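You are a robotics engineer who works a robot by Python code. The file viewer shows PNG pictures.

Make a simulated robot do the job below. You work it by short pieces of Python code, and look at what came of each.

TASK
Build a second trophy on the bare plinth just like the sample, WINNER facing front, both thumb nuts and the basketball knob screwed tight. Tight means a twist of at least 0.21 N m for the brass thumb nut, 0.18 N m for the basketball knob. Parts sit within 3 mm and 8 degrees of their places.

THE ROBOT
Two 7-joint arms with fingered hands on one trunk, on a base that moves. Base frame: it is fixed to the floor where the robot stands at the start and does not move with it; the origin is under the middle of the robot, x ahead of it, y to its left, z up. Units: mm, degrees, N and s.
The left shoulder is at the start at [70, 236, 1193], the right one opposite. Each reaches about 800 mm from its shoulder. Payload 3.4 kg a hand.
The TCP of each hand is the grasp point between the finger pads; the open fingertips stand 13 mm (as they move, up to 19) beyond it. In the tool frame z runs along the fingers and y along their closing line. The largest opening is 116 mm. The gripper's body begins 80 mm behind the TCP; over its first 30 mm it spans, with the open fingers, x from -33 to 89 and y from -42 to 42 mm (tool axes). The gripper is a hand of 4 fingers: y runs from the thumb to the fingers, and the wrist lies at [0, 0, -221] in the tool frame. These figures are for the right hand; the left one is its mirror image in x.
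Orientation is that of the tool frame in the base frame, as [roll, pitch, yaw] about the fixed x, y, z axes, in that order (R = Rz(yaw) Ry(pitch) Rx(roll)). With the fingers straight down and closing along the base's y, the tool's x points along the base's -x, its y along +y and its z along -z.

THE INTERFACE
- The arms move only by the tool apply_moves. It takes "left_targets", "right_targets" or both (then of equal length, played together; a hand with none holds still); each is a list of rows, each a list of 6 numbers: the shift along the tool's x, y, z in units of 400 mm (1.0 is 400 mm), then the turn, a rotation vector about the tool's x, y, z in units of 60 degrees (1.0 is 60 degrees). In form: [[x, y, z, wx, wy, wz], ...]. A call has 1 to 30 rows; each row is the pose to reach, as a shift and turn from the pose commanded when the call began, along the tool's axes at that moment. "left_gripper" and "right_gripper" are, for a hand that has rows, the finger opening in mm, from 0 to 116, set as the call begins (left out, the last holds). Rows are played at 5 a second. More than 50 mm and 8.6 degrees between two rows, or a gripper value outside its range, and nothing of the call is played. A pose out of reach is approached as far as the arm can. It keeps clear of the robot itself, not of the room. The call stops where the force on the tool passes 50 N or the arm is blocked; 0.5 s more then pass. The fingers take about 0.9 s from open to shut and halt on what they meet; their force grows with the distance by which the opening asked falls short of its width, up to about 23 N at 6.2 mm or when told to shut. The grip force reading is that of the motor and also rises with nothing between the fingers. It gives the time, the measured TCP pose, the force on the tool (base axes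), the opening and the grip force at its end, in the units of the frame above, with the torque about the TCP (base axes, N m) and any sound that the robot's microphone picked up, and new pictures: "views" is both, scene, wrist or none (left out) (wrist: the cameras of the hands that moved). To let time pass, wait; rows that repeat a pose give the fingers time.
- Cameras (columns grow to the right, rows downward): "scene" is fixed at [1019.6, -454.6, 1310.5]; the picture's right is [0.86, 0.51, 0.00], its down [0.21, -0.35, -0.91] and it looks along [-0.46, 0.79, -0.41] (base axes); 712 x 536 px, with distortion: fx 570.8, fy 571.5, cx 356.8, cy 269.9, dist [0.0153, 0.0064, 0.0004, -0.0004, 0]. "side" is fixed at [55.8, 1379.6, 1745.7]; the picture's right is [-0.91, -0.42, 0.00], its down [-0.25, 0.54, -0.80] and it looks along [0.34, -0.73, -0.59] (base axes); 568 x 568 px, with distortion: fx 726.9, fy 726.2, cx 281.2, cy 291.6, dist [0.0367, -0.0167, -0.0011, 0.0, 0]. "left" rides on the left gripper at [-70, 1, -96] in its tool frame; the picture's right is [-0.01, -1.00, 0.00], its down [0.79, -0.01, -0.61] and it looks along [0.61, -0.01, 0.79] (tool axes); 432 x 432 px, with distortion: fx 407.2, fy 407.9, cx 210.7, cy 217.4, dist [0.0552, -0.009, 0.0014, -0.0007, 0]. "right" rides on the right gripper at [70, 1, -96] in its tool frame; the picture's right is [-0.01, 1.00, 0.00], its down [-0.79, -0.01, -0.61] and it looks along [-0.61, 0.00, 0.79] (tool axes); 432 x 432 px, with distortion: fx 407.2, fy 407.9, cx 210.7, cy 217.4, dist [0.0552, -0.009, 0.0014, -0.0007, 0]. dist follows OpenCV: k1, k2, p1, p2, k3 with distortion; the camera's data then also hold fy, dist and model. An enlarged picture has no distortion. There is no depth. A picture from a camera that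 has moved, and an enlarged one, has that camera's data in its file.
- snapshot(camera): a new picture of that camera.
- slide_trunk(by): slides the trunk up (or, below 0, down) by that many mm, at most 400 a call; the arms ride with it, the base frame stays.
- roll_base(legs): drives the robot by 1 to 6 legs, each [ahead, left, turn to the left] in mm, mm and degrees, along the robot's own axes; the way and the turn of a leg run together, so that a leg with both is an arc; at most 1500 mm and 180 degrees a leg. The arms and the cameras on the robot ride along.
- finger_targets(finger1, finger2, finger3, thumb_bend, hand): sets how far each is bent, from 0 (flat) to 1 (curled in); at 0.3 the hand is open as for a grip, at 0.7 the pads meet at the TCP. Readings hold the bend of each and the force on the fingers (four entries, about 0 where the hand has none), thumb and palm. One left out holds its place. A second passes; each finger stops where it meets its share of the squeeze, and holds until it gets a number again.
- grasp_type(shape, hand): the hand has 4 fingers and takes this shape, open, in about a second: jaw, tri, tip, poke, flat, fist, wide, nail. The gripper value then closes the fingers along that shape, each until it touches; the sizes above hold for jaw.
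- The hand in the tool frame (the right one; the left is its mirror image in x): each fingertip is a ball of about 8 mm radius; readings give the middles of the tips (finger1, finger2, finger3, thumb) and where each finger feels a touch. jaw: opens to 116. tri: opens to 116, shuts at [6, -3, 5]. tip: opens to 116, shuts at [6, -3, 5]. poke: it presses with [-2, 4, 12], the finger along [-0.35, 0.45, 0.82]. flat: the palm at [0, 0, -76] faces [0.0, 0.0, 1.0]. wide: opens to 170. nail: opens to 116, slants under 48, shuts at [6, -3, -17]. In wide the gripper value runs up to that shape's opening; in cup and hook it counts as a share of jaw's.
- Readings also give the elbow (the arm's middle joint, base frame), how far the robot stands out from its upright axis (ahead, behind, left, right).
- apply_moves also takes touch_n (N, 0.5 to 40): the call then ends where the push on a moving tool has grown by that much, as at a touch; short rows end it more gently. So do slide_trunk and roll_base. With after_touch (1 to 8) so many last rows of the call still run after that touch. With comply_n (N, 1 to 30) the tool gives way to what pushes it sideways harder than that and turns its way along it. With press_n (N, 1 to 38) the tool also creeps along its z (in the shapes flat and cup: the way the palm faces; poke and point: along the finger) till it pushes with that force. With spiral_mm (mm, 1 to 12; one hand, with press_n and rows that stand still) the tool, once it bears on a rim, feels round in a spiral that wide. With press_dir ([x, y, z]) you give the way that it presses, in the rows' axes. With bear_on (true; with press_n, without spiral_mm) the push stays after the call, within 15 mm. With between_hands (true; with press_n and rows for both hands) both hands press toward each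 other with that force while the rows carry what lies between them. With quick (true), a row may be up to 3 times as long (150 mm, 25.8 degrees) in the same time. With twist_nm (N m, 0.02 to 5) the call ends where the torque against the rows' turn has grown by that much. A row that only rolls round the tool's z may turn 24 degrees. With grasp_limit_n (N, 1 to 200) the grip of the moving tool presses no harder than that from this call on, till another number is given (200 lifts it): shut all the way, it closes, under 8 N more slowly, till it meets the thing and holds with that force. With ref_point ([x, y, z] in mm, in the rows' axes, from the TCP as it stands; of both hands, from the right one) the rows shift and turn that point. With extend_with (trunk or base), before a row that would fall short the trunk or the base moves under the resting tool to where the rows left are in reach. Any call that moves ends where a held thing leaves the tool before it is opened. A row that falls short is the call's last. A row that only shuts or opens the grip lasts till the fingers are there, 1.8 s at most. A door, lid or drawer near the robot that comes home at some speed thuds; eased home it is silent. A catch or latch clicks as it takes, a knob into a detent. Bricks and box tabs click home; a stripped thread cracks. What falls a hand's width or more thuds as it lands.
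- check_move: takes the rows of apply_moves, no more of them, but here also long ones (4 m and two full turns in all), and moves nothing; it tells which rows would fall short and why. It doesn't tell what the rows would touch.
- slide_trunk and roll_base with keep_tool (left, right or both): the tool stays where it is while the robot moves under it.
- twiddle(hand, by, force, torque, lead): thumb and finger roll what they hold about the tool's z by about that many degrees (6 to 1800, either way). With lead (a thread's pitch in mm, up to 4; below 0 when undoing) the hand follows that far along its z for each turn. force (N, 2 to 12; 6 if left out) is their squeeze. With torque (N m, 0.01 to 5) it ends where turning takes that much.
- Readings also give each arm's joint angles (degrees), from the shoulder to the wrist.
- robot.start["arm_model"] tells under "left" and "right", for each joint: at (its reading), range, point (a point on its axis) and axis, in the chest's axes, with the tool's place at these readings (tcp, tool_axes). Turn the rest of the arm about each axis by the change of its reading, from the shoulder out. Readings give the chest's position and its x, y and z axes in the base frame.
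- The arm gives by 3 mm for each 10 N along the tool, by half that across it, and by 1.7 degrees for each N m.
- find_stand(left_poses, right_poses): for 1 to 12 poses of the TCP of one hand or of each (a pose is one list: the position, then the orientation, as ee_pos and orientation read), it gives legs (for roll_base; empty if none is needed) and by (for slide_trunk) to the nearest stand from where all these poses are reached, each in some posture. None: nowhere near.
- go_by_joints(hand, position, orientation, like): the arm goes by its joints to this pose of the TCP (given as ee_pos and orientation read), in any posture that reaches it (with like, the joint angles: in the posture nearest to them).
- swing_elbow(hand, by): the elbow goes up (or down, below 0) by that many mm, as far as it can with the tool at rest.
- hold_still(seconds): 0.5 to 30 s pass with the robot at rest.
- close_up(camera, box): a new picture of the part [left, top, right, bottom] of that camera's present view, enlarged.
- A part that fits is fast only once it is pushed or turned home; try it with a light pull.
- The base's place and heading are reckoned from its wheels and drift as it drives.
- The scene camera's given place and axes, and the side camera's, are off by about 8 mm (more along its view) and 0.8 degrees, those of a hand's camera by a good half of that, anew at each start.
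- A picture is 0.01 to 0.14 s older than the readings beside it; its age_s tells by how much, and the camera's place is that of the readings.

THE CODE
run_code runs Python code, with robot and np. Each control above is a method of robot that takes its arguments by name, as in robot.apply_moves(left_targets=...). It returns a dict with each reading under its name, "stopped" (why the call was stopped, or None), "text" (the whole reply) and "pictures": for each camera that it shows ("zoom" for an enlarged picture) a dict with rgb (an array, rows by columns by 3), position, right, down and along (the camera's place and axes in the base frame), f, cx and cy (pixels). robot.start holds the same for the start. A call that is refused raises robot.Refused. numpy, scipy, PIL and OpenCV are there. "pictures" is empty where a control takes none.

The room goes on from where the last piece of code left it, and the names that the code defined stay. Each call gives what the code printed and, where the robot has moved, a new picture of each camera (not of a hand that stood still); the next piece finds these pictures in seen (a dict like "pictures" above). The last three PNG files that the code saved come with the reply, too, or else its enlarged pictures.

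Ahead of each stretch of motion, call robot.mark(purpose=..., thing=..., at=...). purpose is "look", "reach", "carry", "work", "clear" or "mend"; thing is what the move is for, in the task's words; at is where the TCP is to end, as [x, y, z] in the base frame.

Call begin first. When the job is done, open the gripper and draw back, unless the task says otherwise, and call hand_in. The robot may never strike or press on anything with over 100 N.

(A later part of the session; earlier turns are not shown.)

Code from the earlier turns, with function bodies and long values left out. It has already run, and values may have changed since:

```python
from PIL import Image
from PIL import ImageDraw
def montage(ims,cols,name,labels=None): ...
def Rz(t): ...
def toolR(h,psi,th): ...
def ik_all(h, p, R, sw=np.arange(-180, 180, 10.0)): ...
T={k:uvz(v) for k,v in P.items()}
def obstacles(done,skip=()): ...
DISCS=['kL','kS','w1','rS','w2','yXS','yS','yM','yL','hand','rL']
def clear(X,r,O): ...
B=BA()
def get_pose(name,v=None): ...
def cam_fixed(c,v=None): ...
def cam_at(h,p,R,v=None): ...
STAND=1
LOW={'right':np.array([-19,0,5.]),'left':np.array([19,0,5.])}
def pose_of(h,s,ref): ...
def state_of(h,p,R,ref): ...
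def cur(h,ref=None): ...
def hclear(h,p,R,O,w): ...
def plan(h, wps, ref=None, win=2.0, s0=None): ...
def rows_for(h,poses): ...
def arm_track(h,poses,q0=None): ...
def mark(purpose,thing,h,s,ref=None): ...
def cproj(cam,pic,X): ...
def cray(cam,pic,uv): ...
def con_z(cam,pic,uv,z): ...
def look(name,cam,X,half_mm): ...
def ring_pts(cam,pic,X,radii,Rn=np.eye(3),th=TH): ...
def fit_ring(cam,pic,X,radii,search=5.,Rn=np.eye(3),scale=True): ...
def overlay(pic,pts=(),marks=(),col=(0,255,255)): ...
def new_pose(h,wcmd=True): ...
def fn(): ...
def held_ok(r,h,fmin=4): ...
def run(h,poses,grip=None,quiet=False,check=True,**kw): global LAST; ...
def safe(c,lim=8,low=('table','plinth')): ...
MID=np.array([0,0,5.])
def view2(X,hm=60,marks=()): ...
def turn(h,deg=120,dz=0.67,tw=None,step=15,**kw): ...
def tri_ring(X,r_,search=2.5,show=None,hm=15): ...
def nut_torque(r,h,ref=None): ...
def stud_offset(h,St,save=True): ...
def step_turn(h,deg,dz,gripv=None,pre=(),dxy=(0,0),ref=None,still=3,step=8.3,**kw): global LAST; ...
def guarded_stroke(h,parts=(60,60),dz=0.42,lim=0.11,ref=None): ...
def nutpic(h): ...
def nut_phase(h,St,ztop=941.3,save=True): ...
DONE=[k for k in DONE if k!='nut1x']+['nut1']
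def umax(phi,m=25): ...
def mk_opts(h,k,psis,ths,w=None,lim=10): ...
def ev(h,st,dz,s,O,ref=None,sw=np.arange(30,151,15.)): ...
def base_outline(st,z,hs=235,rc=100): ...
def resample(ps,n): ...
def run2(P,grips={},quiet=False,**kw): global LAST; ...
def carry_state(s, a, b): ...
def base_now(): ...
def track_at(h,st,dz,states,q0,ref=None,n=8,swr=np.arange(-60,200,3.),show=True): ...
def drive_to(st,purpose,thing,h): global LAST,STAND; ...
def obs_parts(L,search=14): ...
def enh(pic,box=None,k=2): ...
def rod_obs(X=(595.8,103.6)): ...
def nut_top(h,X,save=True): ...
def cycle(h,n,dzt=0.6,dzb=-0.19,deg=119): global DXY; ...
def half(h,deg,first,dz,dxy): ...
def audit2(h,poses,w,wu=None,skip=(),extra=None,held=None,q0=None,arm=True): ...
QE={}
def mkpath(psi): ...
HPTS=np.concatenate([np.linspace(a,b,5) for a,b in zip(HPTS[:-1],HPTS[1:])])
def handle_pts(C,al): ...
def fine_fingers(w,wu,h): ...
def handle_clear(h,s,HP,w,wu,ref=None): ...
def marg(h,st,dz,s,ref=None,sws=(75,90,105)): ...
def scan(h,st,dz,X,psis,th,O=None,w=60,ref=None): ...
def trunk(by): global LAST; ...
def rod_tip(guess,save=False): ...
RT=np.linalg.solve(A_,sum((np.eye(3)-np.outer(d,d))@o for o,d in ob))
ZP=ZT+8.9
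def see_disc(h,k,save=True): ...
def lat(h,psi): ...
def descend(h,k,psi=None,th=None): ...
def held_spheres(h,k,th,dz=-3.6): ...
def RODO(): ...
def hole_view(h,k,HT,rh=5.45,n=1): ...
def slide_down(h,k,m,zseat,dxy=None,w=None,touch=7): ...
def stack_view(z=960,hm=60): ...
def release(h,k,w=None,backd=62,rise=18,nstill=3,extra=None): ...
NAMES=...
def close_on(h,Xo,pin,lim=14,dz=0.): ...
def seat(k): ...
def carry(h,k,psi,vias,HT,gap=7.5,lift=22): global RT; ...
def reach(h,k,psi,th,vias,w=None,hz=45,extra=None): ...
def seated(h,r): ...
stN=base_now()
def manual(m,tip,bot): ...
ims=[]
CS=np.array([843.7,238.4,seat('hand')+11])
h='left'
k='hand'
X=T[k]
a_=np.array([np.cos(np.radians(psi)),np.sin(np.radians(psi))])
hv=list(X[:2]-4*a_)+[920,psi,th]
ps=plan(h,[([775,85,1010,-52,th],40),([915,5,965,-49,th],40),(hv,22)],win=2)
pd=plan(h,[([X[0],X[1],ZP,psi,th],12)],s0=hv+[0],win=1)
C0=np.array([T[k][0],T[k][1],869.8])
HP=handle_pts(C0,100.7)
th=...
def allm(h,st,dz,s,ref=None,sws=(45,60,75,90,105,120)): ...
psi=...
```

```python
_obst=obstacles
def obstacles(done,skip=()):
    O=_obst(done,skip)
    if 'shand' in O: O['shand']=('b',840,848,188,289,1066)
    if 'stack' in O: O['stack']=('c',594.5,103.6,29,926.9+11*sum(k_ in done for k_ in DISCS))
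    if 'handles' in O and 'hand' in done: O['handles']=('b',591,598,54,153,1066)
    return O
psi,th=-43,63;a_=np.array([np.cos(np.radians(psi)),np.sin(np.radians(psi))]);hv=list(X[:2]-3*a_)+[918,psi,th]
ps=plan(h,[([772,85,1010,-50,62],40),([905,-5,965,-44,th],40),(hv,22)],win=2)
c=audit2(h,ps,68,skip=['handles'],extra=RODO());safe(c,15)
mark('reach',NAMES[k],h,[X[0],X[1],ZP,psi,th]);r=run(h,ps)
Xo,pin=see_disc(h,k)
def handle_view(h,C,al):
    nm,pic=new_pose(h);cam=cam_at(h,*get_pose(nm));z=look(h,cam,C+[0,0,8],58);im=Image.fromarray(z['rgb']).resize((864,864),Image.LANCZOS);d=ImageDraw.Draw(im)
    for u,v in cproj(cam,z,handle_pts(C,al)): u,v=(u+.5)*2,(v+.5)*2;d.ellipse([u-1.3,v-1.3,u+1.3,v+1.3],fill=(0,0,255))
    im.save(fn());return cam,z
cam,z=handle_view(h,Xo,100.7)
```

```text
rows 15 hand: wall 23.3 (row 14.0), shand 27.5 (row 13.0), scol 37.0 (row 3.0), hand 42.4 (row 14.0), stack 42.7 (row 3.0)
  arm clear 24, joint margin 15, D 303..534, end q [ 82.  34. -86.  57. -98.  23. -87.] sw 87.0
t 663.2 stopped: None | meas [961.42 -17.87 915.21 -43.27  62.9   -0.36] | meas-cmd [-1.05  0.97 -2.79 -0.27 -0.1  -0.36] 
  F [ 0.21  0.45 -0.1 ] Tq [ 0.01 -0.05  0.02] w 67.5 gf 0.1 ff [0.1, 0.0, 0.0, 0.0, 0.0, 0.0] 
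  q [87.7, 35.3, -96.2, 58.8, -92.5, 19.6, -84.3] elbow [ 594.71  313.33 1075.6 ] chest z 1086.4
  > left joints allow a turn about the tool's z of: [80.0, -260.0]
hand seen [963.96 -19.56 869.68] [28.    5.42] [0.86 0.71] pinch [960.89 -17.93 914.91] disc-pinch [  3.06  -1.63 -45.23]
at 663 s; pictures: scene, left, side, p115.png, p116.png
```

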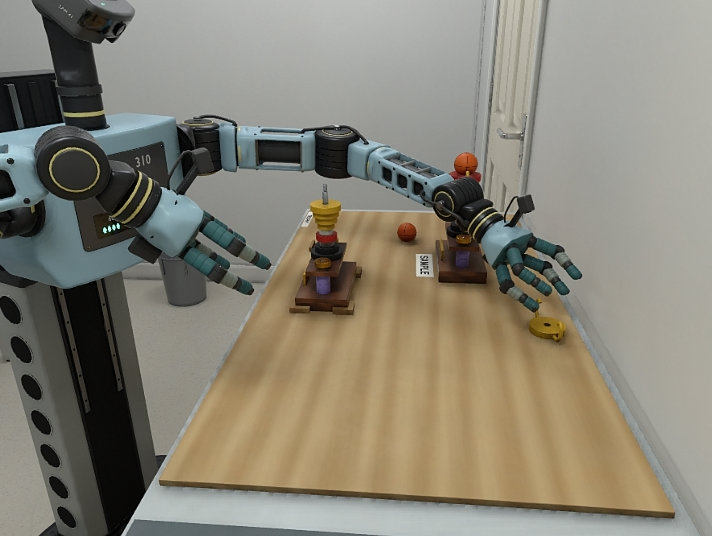

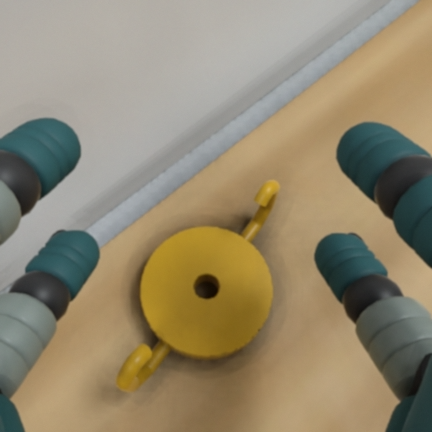

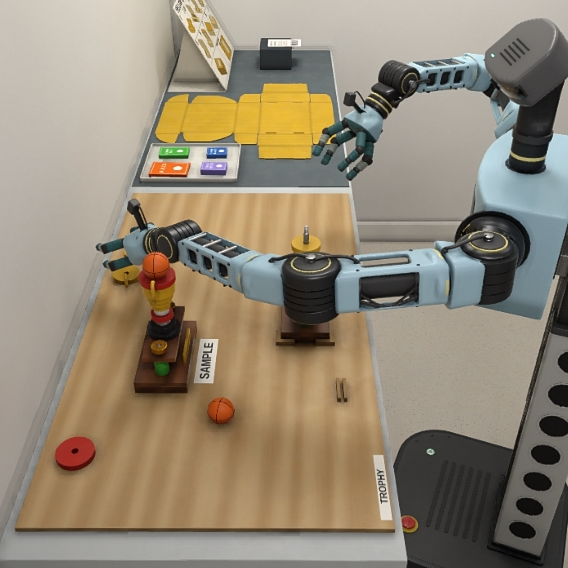

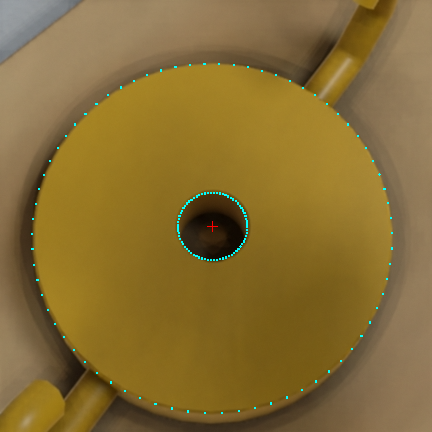

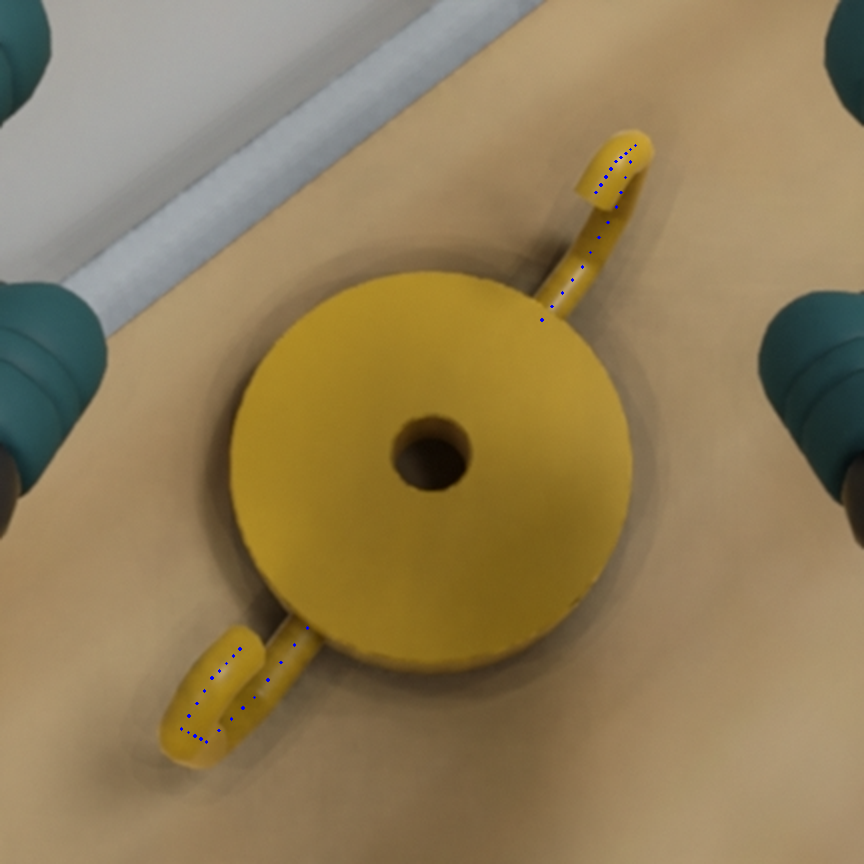

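```python
HP=handle_pts(Xo,100.7);cl=[round(handle_clear(h,[Xo[0],Xo[1],zz,psi,th],HP,68,68),1) for zz in range(914,867,-6)];print(cl);assert min(cl)>5
ZP0=ZP;ZP=868.6;Xo,pin=descend(h,k);ZP=ZP0
cam,z=handle_view(h,Xo,100.7)
```

```text
[np.float64(28.6), np.float64(24.9), np.float64(21.9), np.float64(19.5), np.float64(17.8), np.float64(15.9), np.float64(12.6), np.float64(10.1)]
hand seen [963.96 -19.56 869.68] [28.    5.41] [0.89 0.74] pinch [960.89 -17.93 914.91] disc-pinch [  3.06  -1.64 -45.23]
rows 7 hand: table 4.6 (row 6.0), wall 20.6 (row 3.0), shand 27.9 (row 0.0), snutR 29.4 (row 6.0), sdeck 35.6 (row 6.0)
  arm clear 23, joint margin 50, D 534..542, end q [ 83.  32. -96.  53. -88.  15. -91.] sw 96.0
t 665.7 stopped: None | meas [961.95 -19.33 869.01 -43.27  62.9   -0.36] | meas-cmd [-3.17  1.59 -2.68 -0.27 -0.1  -0.36] 
  F [0.21 0.45 0.1 ] Tq [-0.01 -0.02 -0.01] w 67.5 gf 0.0 ff [0.0, 0.0, 0.1, 0.0, 0.0, 0.1] 
  q [82.2, 32.8, -95.4, 54.4, -90.9, 15.3, -88.4] elbow [ 591.98  300.82 1053.2 ] chest z 1086.4
  > left joints allow a turn about the tool's z of: [80.0, -360.0]
hand seen [964.21 -19.01 869.68] [28.01  5.43] [0.64 0.81] pinch [962.38 -19.52 868.6 ] disc-pinch [1.83 0.5  1.08]
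at 666 s; pictures: scene, left, side, p117.png, p118.png
```

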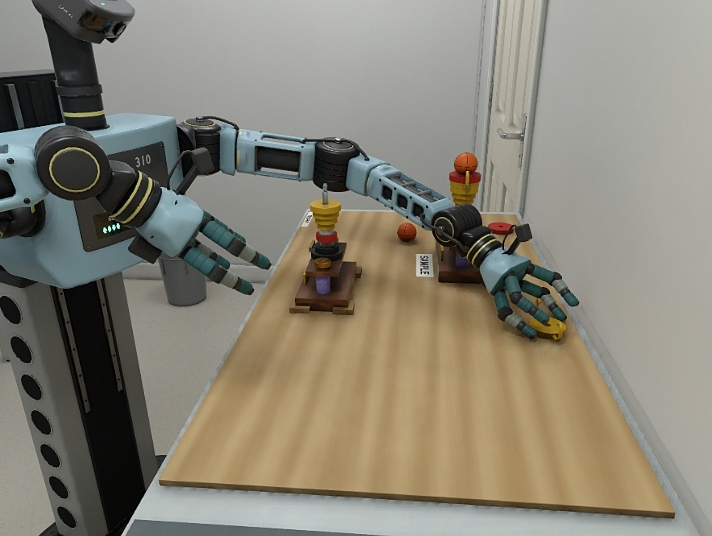

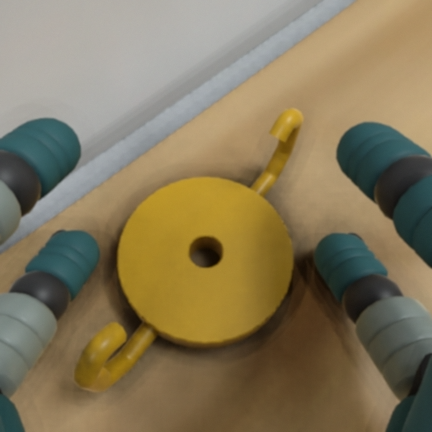

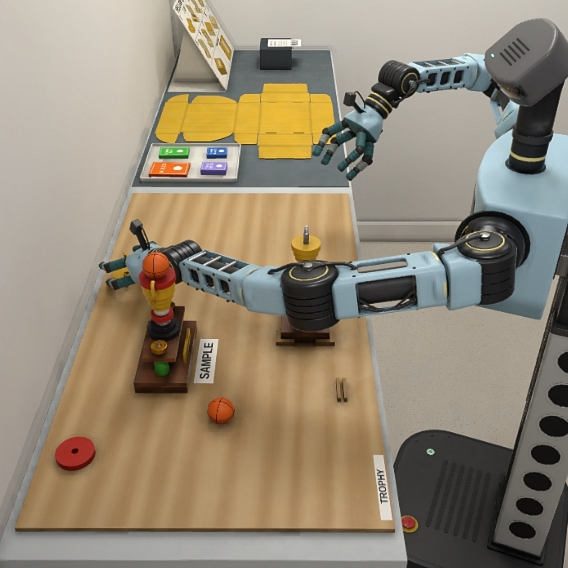

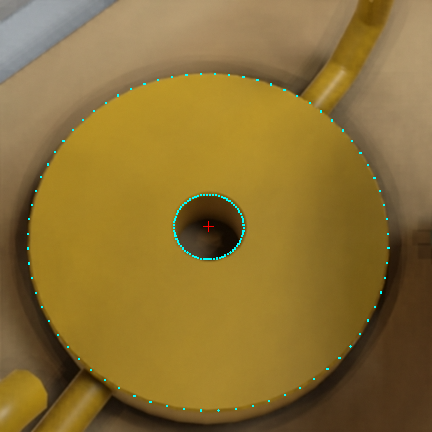

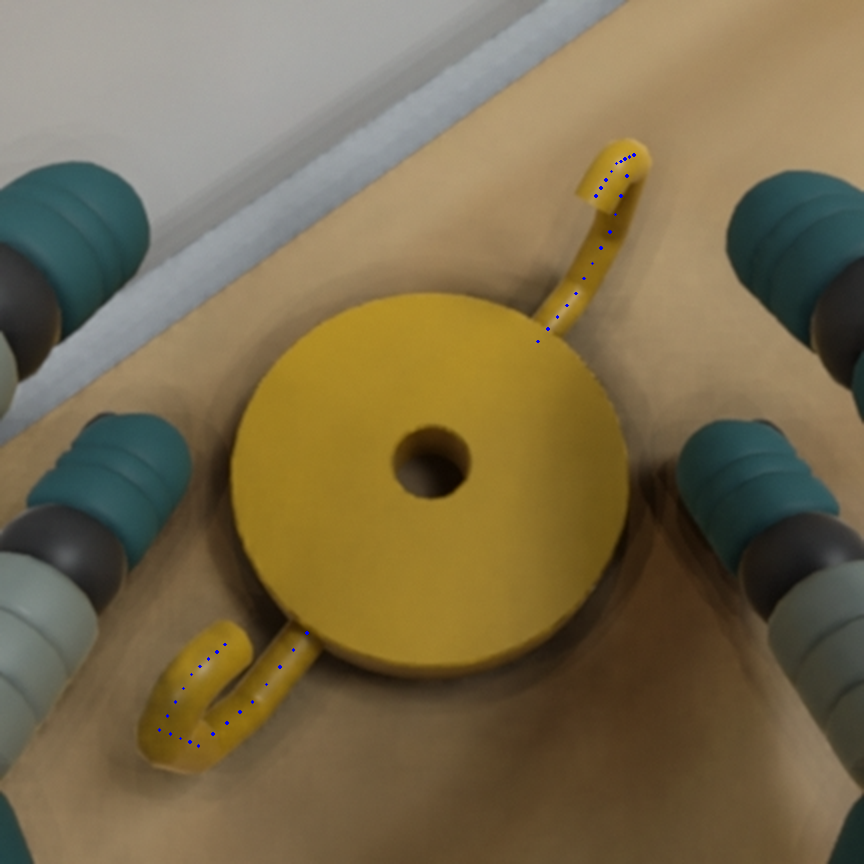

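```python
r=close_on(h,Xo-np.r_[0.5*a_,0],pin,dz=-0.3);Xo,pin=see_disc(h,k,save=False);HT=0.5*(Xo[2]-pin[2])+0.5*1.6
cam,z=handle_view(h,Xo,100.7)
def handle_spheres(h,th,rel,top):
    R=toolR(h,0,th);P=handle_pts(np.array([0,0,top]),rel);return np.c_[P@R+LOW[h],np.full(len(P),3.)]
stC=np.array([100,235,-22.]);stN=base_now();s=cur(h)
predrive=carry_state([RT[0]+6,RT[1]+2,1103,-53.7,63],stC,stN);print(predrive)
ps=plan(h,[([s[0],s[1],s[2]+24,s[3],63],12),([900,-40,985,-44,63],36),([775,-55,1085,-50,63],45),(predrive,36)],win=2)
held=np.vstack([held_spheres(h,k,63),handle_spheres(h,63,100.7-s[3],HT)])
c=audit2(h,ps,50,-4,skip=['hand','handles'],held=held,extra={**RODO(),'rhand':('c',500,-215,95,1120)})
print(robot.check_move(left_targets=rows_for(h,ps))['text'].split('\n')[0])
```

```text
t 673.5 ff [0.0, 12.1, 11.9, 0.0, 0.0, 0.1] F [-0.3, -0.3, -0.4] tips [[-18.4, 6.0, 5.2], [18.5, 32.9, 5.2], [18.7, -31.5, 5.8], [-19.2, -4.0, 4.6]]
hand seen [965.91 -19.76 869.68] [28.07  5.68] [0.28 0.83] pinch [964.32 -20.14 868.  ] disc-pinch [1.59 0.38 1.68]
[ 662.8   -47.08 1103.    -53.46   63.  ]
rows 14 hand: table 6.4 (row 0.0), shand 31.5 (row 0.0), snutR 33.0 (row 0.0), wall 38.7 (row 0.0), sdeck 39.2 (row 0.0)
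  arm clear 25, joint margin 18, D 315..541, end q [ 117.   56.  -91.  126. -111.   52.  -37.] sw 96.0
every row is in reach
at 674 s; pictures: scene, left, side, p119.png
```

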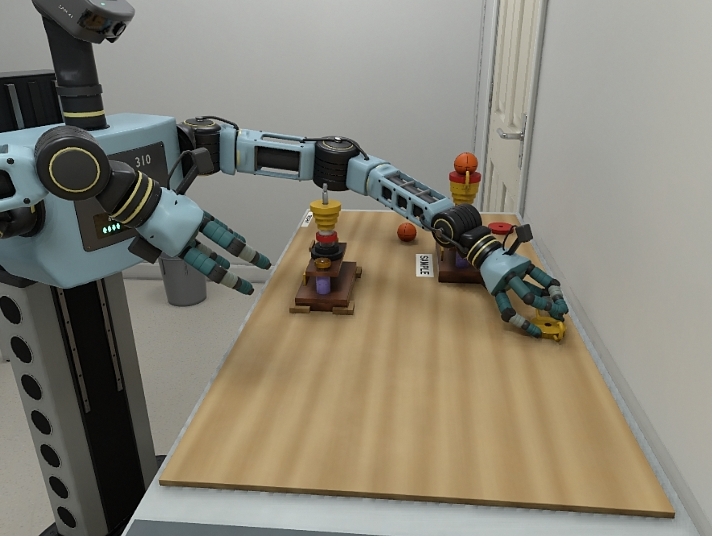

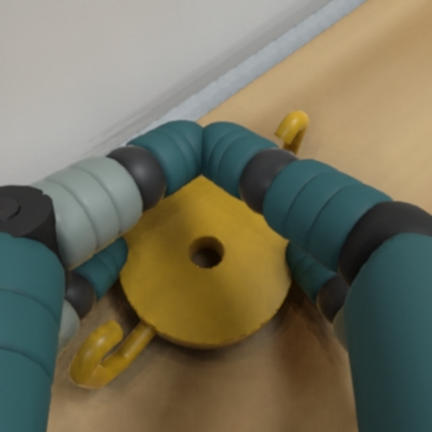

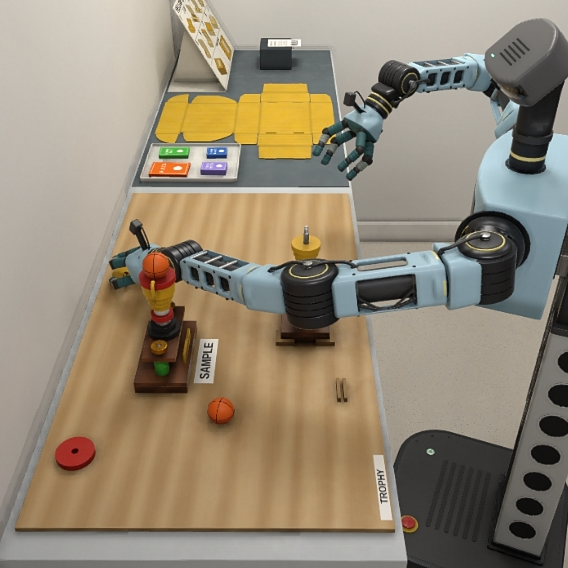

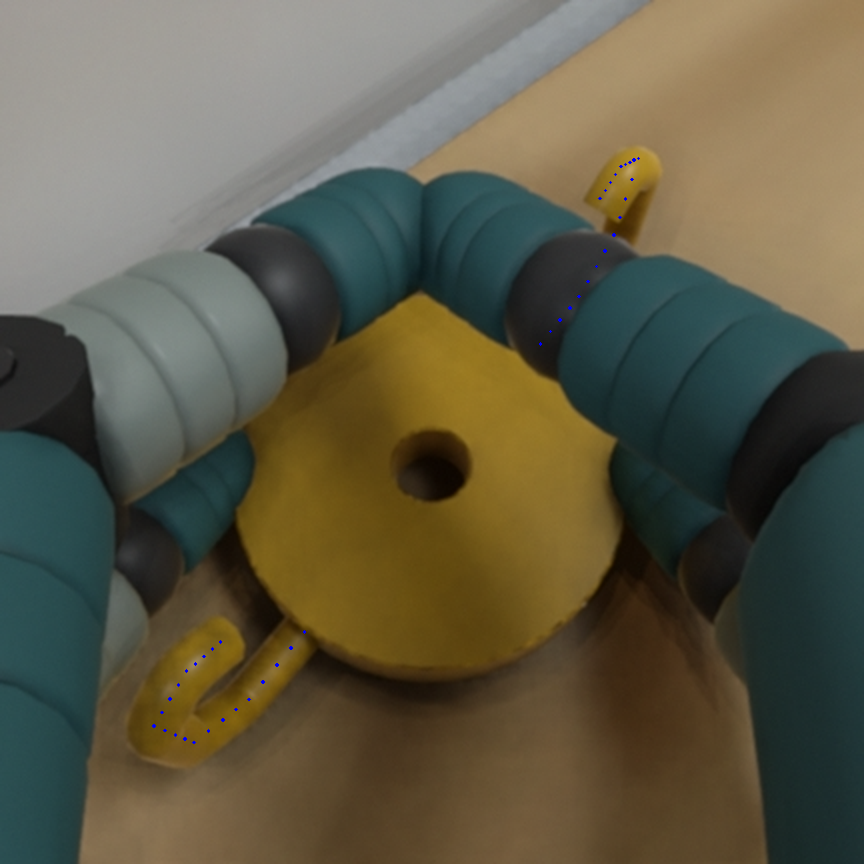

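```python
c.pop('table');safe(c,15)
mark('carry',NAMES[k],h,predrive);r=run(h,ps);held_ok(r,h);assert not r['stopped']
r=drive_to(stC,'carry',NAMES[k],h);held_ok(r,h)
```

```text
t 677.8 stopped: None | meas [ 662.81  -46.51 1102.42  -53.35   62.8    -0.46] | meas-cmd [ 0.01  0.56 -0.58  0.11 -0.2  -0.46] 
  F [ 0.48  0.33 -0.1 ] Tq [ 0.02  0.   -0.02] w 12.2 gf 14.0 ff [0.0, 11.7, 11.8, 0.0, 0.0, 0.0] 
  q [115.1, 56.2, -89.8, 126.4, -112.3, 52.7, -36.1] elbow [ 546.47  415.1  1166.6 ] chest z 1092.1
  > left joints allow a turn about the tool's z of: [140.0, -260.0]
leg [-115.1  120.7   -0.2] (28, -2)
['stands out: [543.0, 263.0, 508.0, 559.0]', 'chest position: [-0.8, 263.1, 1093.0]', 'chest axes: [[0.9985, 0.0542, -0.002], [-0.0542, 0.9985, 0.0002], [0.002, 0.0, 1.0]]'] None base [100.72 235.65 -21.76] t 680.1
left cur [ 601.72  108.43 1103.    -53.46   63.      0.  ] meas-cur [-0.08  0.42 -0.98 -0.19 -0.3  -0.46]
right cur [ 458.92  -44.49 1020.     35.     48.      0.  ] meas-cur [-0.96 -1.76  0.27 -0.28  0.4   0.07]
at 680 s; pictures: scene, right, left, side
```

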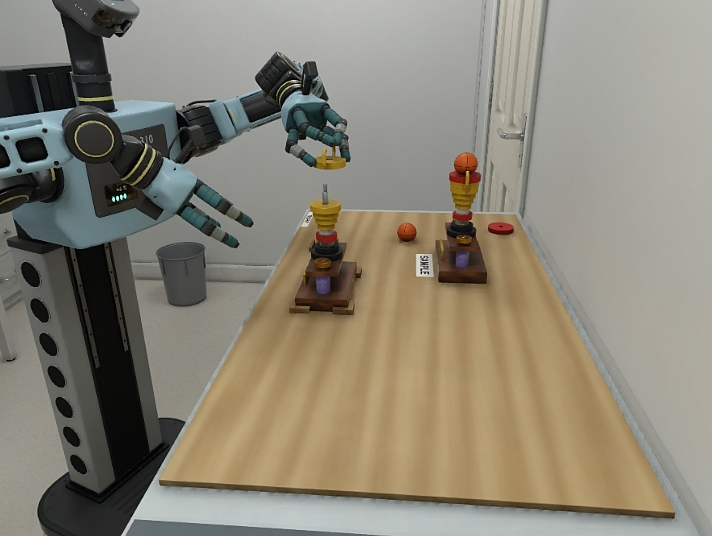

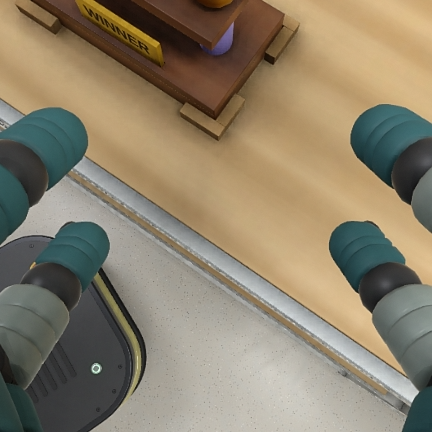

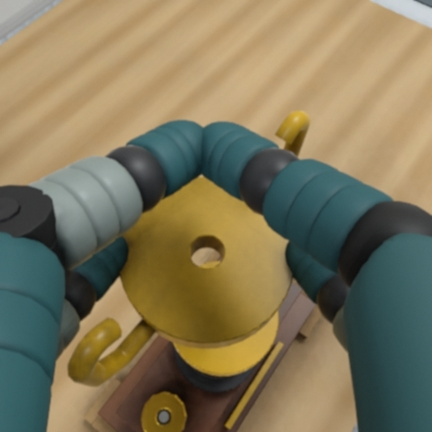

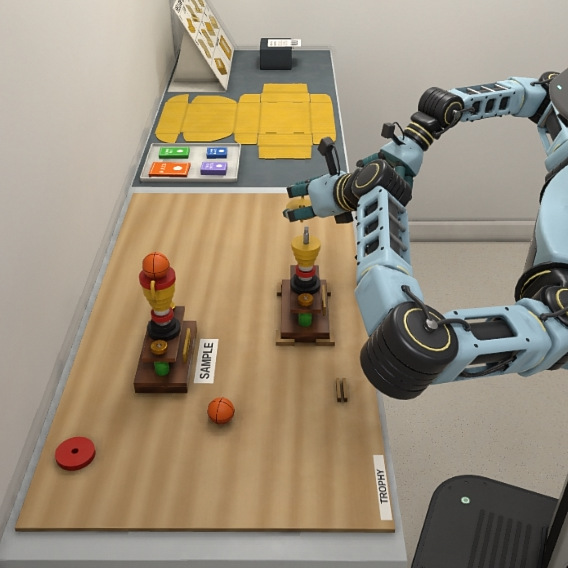

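```python
cf=cam_fixed('side');G0=np.array([594.5,158.6,941.9]);z=look('side',cf,G0,15);f=fit_ring(cf,z,G0,[2.95],3,scale=False);SLt=con_z(cf,z,f['uv'],941.9);print('stud by side cam',SLt,f['ok'])
cs=cam_fixed('scene');G1=np.array([594.5,48.6,941.9]);z1=look('scene',cs,G1,15);f1=fit_ring(cs,z1,G1,[2.95],2,scale=False);o,d=cray(cs,z1,f1['uv']);SRt=o+d*(48.6-o[1])/d[1];print('right stud',SRt,f1['ok'],'rod',rod_tip(RT.copy())[:2])
nm,pic=new_pose(h);pt,Rt=get_pose(nm);cam=cam_at(h,pt,Rt);z2=look(h,cam,SLt,22);f2=fit_ring(cam,z2,SLt,[2.95,13.2],9,scale=False);f2=fit_ring(cam,z2,con_z(cam,z2,f2['uv'],941.9),[2.95],1.5,scale=False);Sh=con_z(cam,z2,f2['uv'],941.9)
print('stud by hand cam',Sh,f2['ok'],'diff',SLt-Sh)
montage([overlay(z,f['pts'][::3]).crop((176,176,392,392)).resize((432,432)),overlay(z1,f1['pts'][::3]).crop((248,160,464,376)).resize((432,432)),overlay(z2,f2['pts'][::3])],3,fn())
view2(np.array([598,104,1070.]),55);
```

```text
stud by side cam [594.76 158.22 941.9 ] [0.83]
right stud [594.87  48.6  940.79] [0.56] rod (array([ 594.51,  103.37, 1060.94]), array([1.]))
stud by hand cam [594.66 159.07 941.9 ] [1.] diff [ 0.11 -0.85  0.  ]
at 683 s; pictures: p120.png, p121.png
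```

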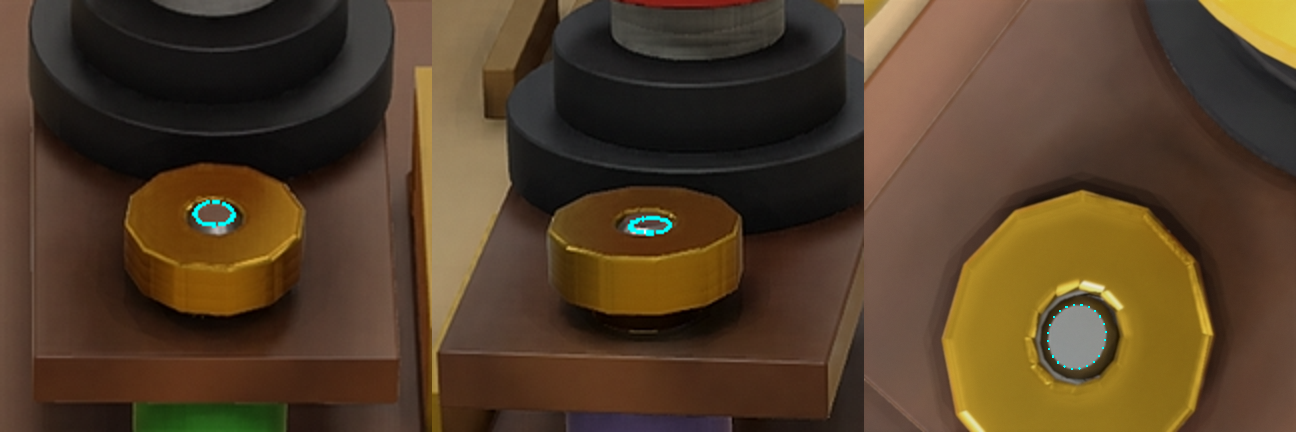

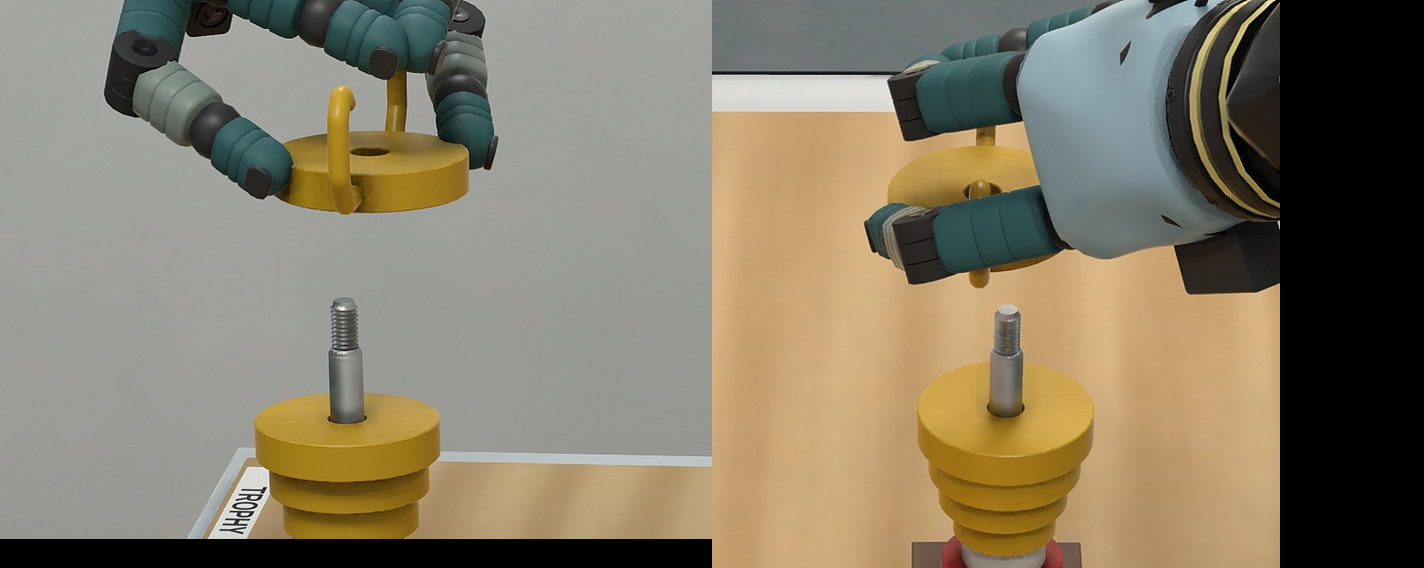

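```python
B.v['d',STAND][:2]+=[0.1,-0.7];RT[:2]=[594.5,103.5]
e=state_of(h,*get_pose(nm),LOW[h])-cur(h);print(e[:3]);psi=-51.5;a_=np.array([np.cos(np.radians(psi)),np.sin(np.radians(psi))])
hov=np.r_[RT[:2]-[1.63,0.11]-1.0*a_-e[:2],RT[2]+5+11-HT-e[2],psi,63]
r=run(h,plan(h,[(hov,9)],win=1.5),quiet=True);held_ok(r,h)
m=hole_view(h,k,HT,5.8)
```

```text
[-0.64 -0.48 -1.3 ]
pinch [ 591.93  104.99 1074.06] top [ 593.5   104.89 1075.7 ] [27.84  5.63] [0.36 0.75] hole [ 593.46  105.04 1075.7 ] [5.81] 
tip [ 594.55  104.81 1060.94] [2.93] [0.57] tip-bottom [ 1.09 -0.24 -4.16]
at 687 s; pictures: scene, left, side, p122.png
```

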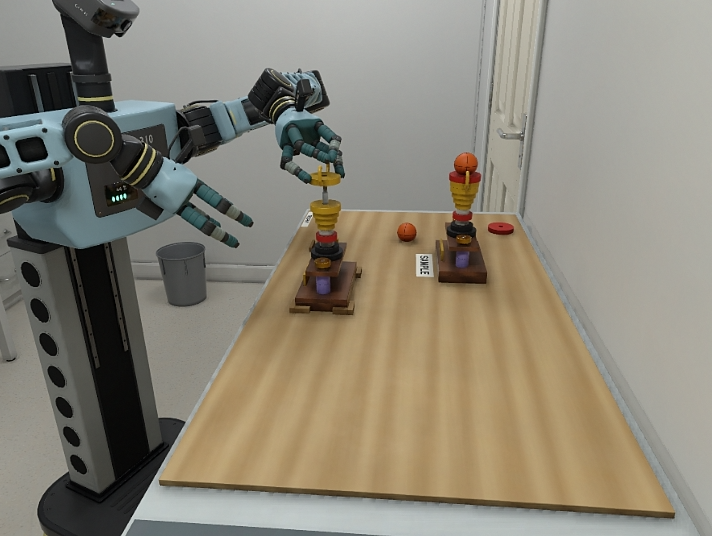

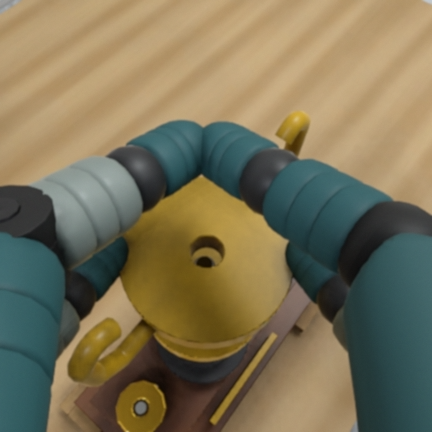

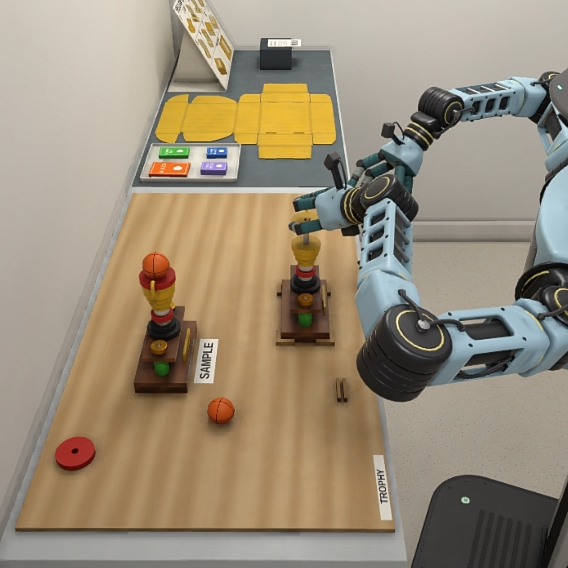

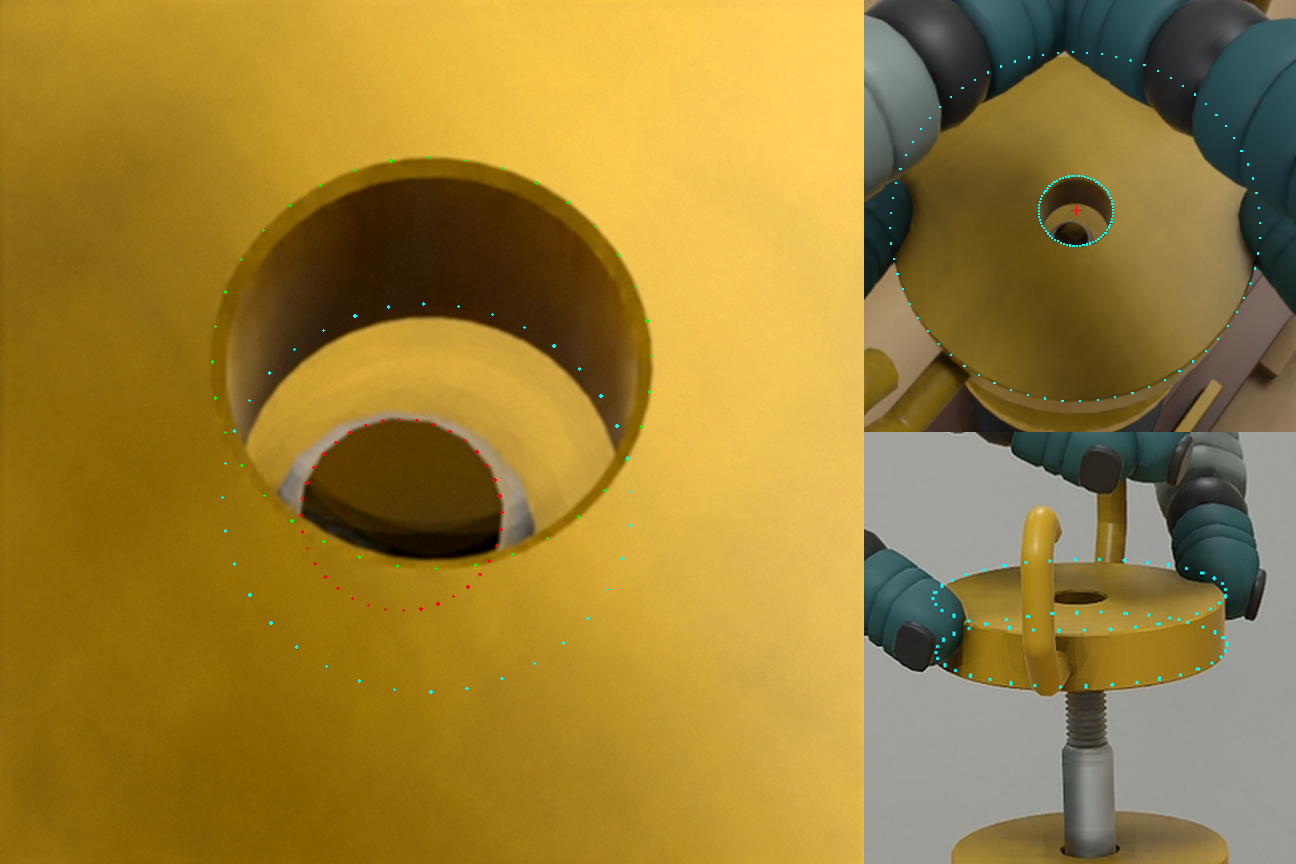

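```python
r=slide_down(h,k,m,seat(k)+0.3);print(seated(h,r))
def handle_az(C,save=True):
    res=[];ims=[]
    for c in('scene','side'):
        cf=cam_fixed(c);z=look(c,cf,C+[0,0,8],45);im=Image.fromarray(z['rgb']);u0,v0=cproj(cf,z,C+[0,0,8]);b=(int(u0-130),int(v0-130),int(u0+130),int(v0+130));im=im.crop(b).resize((780,780),Image.LANCZOS);d=ImageDraw.Draw(im)
        for al,col in((90,(0,255,255)),(86,(255,0,0)),(94,(0,0,255))):
            for u,v in cproj(cf,z,handle_pts(C,al)): u,v=(u-b[0]+.5)*3,(v-b[1]+.5)*3;d.ellipse([u-1.2,v-1.2,u+1.2,v+1.2],fill=col)
        for u,v in ring_pts(cf,z,C,[27.9])[0][::2]: u,v=(u-b[0]+.5)*3,(v-b[1]+.5)*3;d.ellipse([u-1.2,v-1.2,u+1.2,v+1.2],fill=(0,255,0))
        ims.append(im)
    montage(ims,2,fn())
CH=np.array([RT[0],RT[1],seat('hand')+11]);handle_az(CH)
```

```text
rows 9 hand: rod 8.8 (row 8.0), sL 92.6 (row 8.0), sR 93.4 (row 8.0), deck 103.7 (row 8.0), plate 126.0 (row 8.0)
  arm clear 159, joint margin 11, D 286..296, end q [ 107.   56.  -94.  133. -130.   53.  -25.] sw 96.0
t 691.3 stopped: None | meas [ 592.84  104.64 1036.52  -51.91   62.71   -0.6 ] | meas-cmd [-1.14  0.22 -1.17 -0.41 -0.29 -0.6 ] 
  F [ 0.78 -0.69 -0.5 ] Tq [-0.02 -0.01  0.01] w 12.2 gf 13.8 ff [0.1, 11.9, 11.6, 0.0, 0.1, 0.0] 
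  q [107.2, 56.3, -93.4, 132.9, -129.4, 53.2, -24.3] elbow [ 496.37  567.24 1143.4 ] chest z 1093.1
  > left joints allow a turn about the tool's z of: [190.0, -260.0]
left to go 0.0
True
at 691 s; pictures: scene, left, side, p123.png
```

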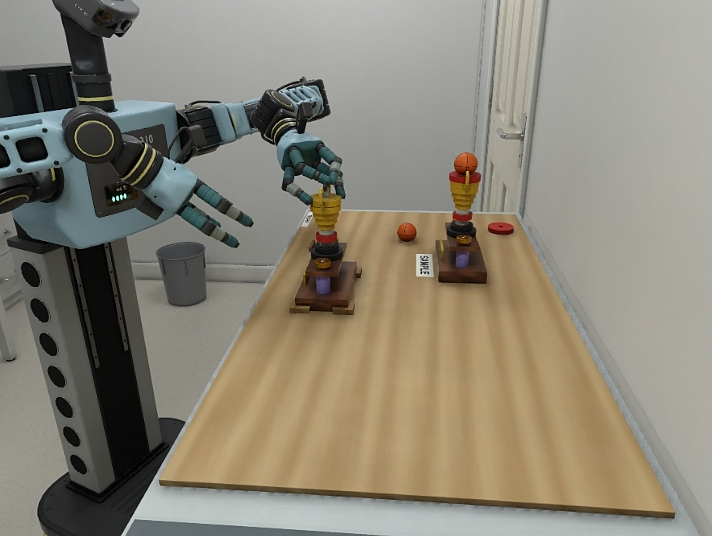

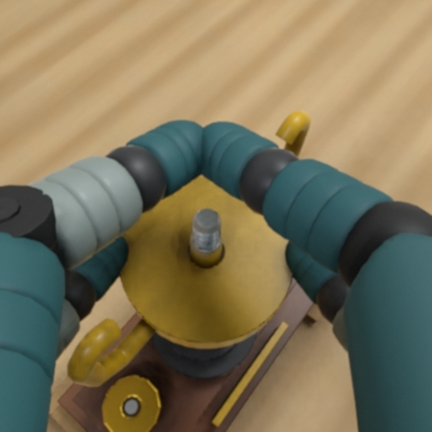

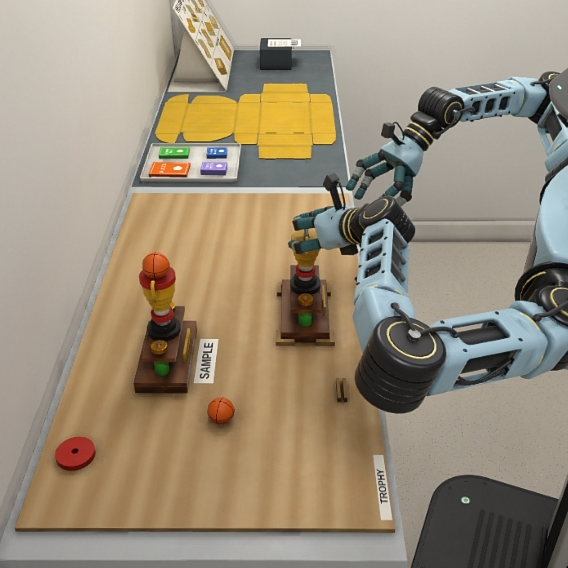

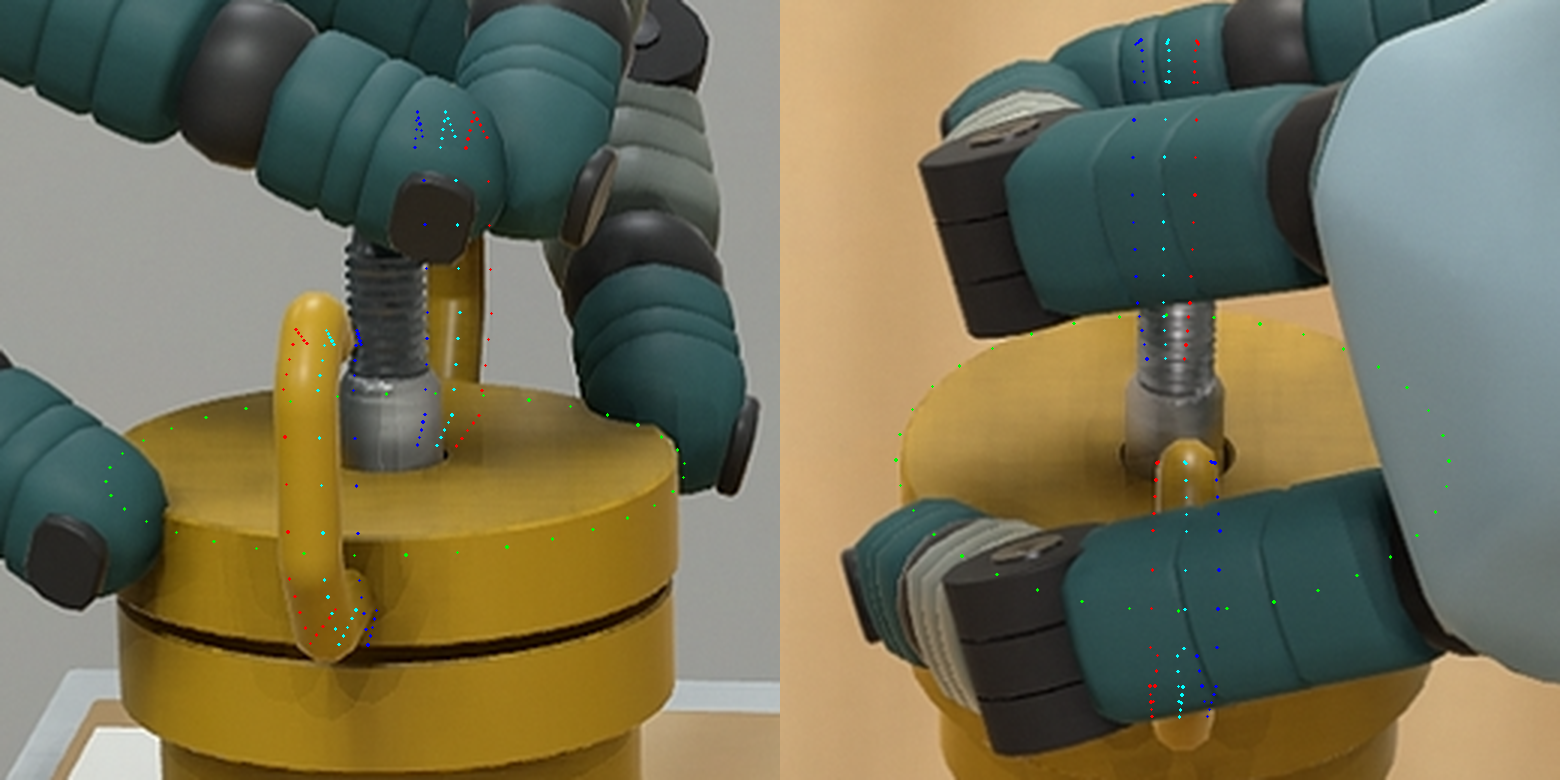

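```python
s=cur(h);g=s+[0,0,-1.4,2.5,0,0];r=run(h,plan(h,[(g,1.5)],win=0.5),quiet=True,touch_n=5);print(r['left_wrist_force'],r['stopped'])
s=cur(h);HPn=handle_pts(CH,91.8);e=s+[0,0,44,0,0,0]
print([round(handle_clear(h,s+[-1.1,0.2,zz-1.2,0,0,0],HPn,68,68),1) for zz in range(0,45,6)])
ps=[pose_of(h,s+[0,0,0.3*(i+1),0,0,0],LOW[h]) for i in range(4)]+plan(h,[(s+[0,0,10,0,0,0],8),(e,18)],win=1.0)
mark('clear',NAMES[k],h,e);r=run(h,ps,grip=70,quiet=True);DONE.append(k);print(r['time_s'],r['stopped'])
handle_az(CH)
k='rL';X=T[k];psi,th=-8,55;a_=np.array([np.cos(np.radians(psi)),np.sin(np.radians(psi))]);hv=list(X[:2]-5*a_)+[ZP+45,psi,th]
ps=plan(h,[([660,215,1095,-52,60],45),([790,400,1040,-25,56],47),([915,462,955,-10,55],45),(hv,24)],win=2)
c=audit2(h,ps,74,extra=RODO());print(robot.check_move(left_targets=rows_for(h,ps))['text'].split('\n')[0])
```

```text
[0.7, 0.6, 0.6] None
[np.float64(9.7), np.float64(11.0), np.float64(12.0), np.float64(13.2), np.float64(15.1), np.float64(17.0), np.float64(19.7), np.float64(23.1)]
697.0 None
rows 17 hand: handles 12.8 (row 1.2), rod 18.3 (row 1.0), stack 37.0 (row 0.0), rL 37.9 (row 16.0), wall 45.8 (row 16.0)
  arm clear 134, joint margin 14, D 297..532, end q [  98.   58. -112.   58. -102.   27.  -62.] sw 105.0
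every row is in reach
at 697 s; pictures: scene, left, side, p124.png
```

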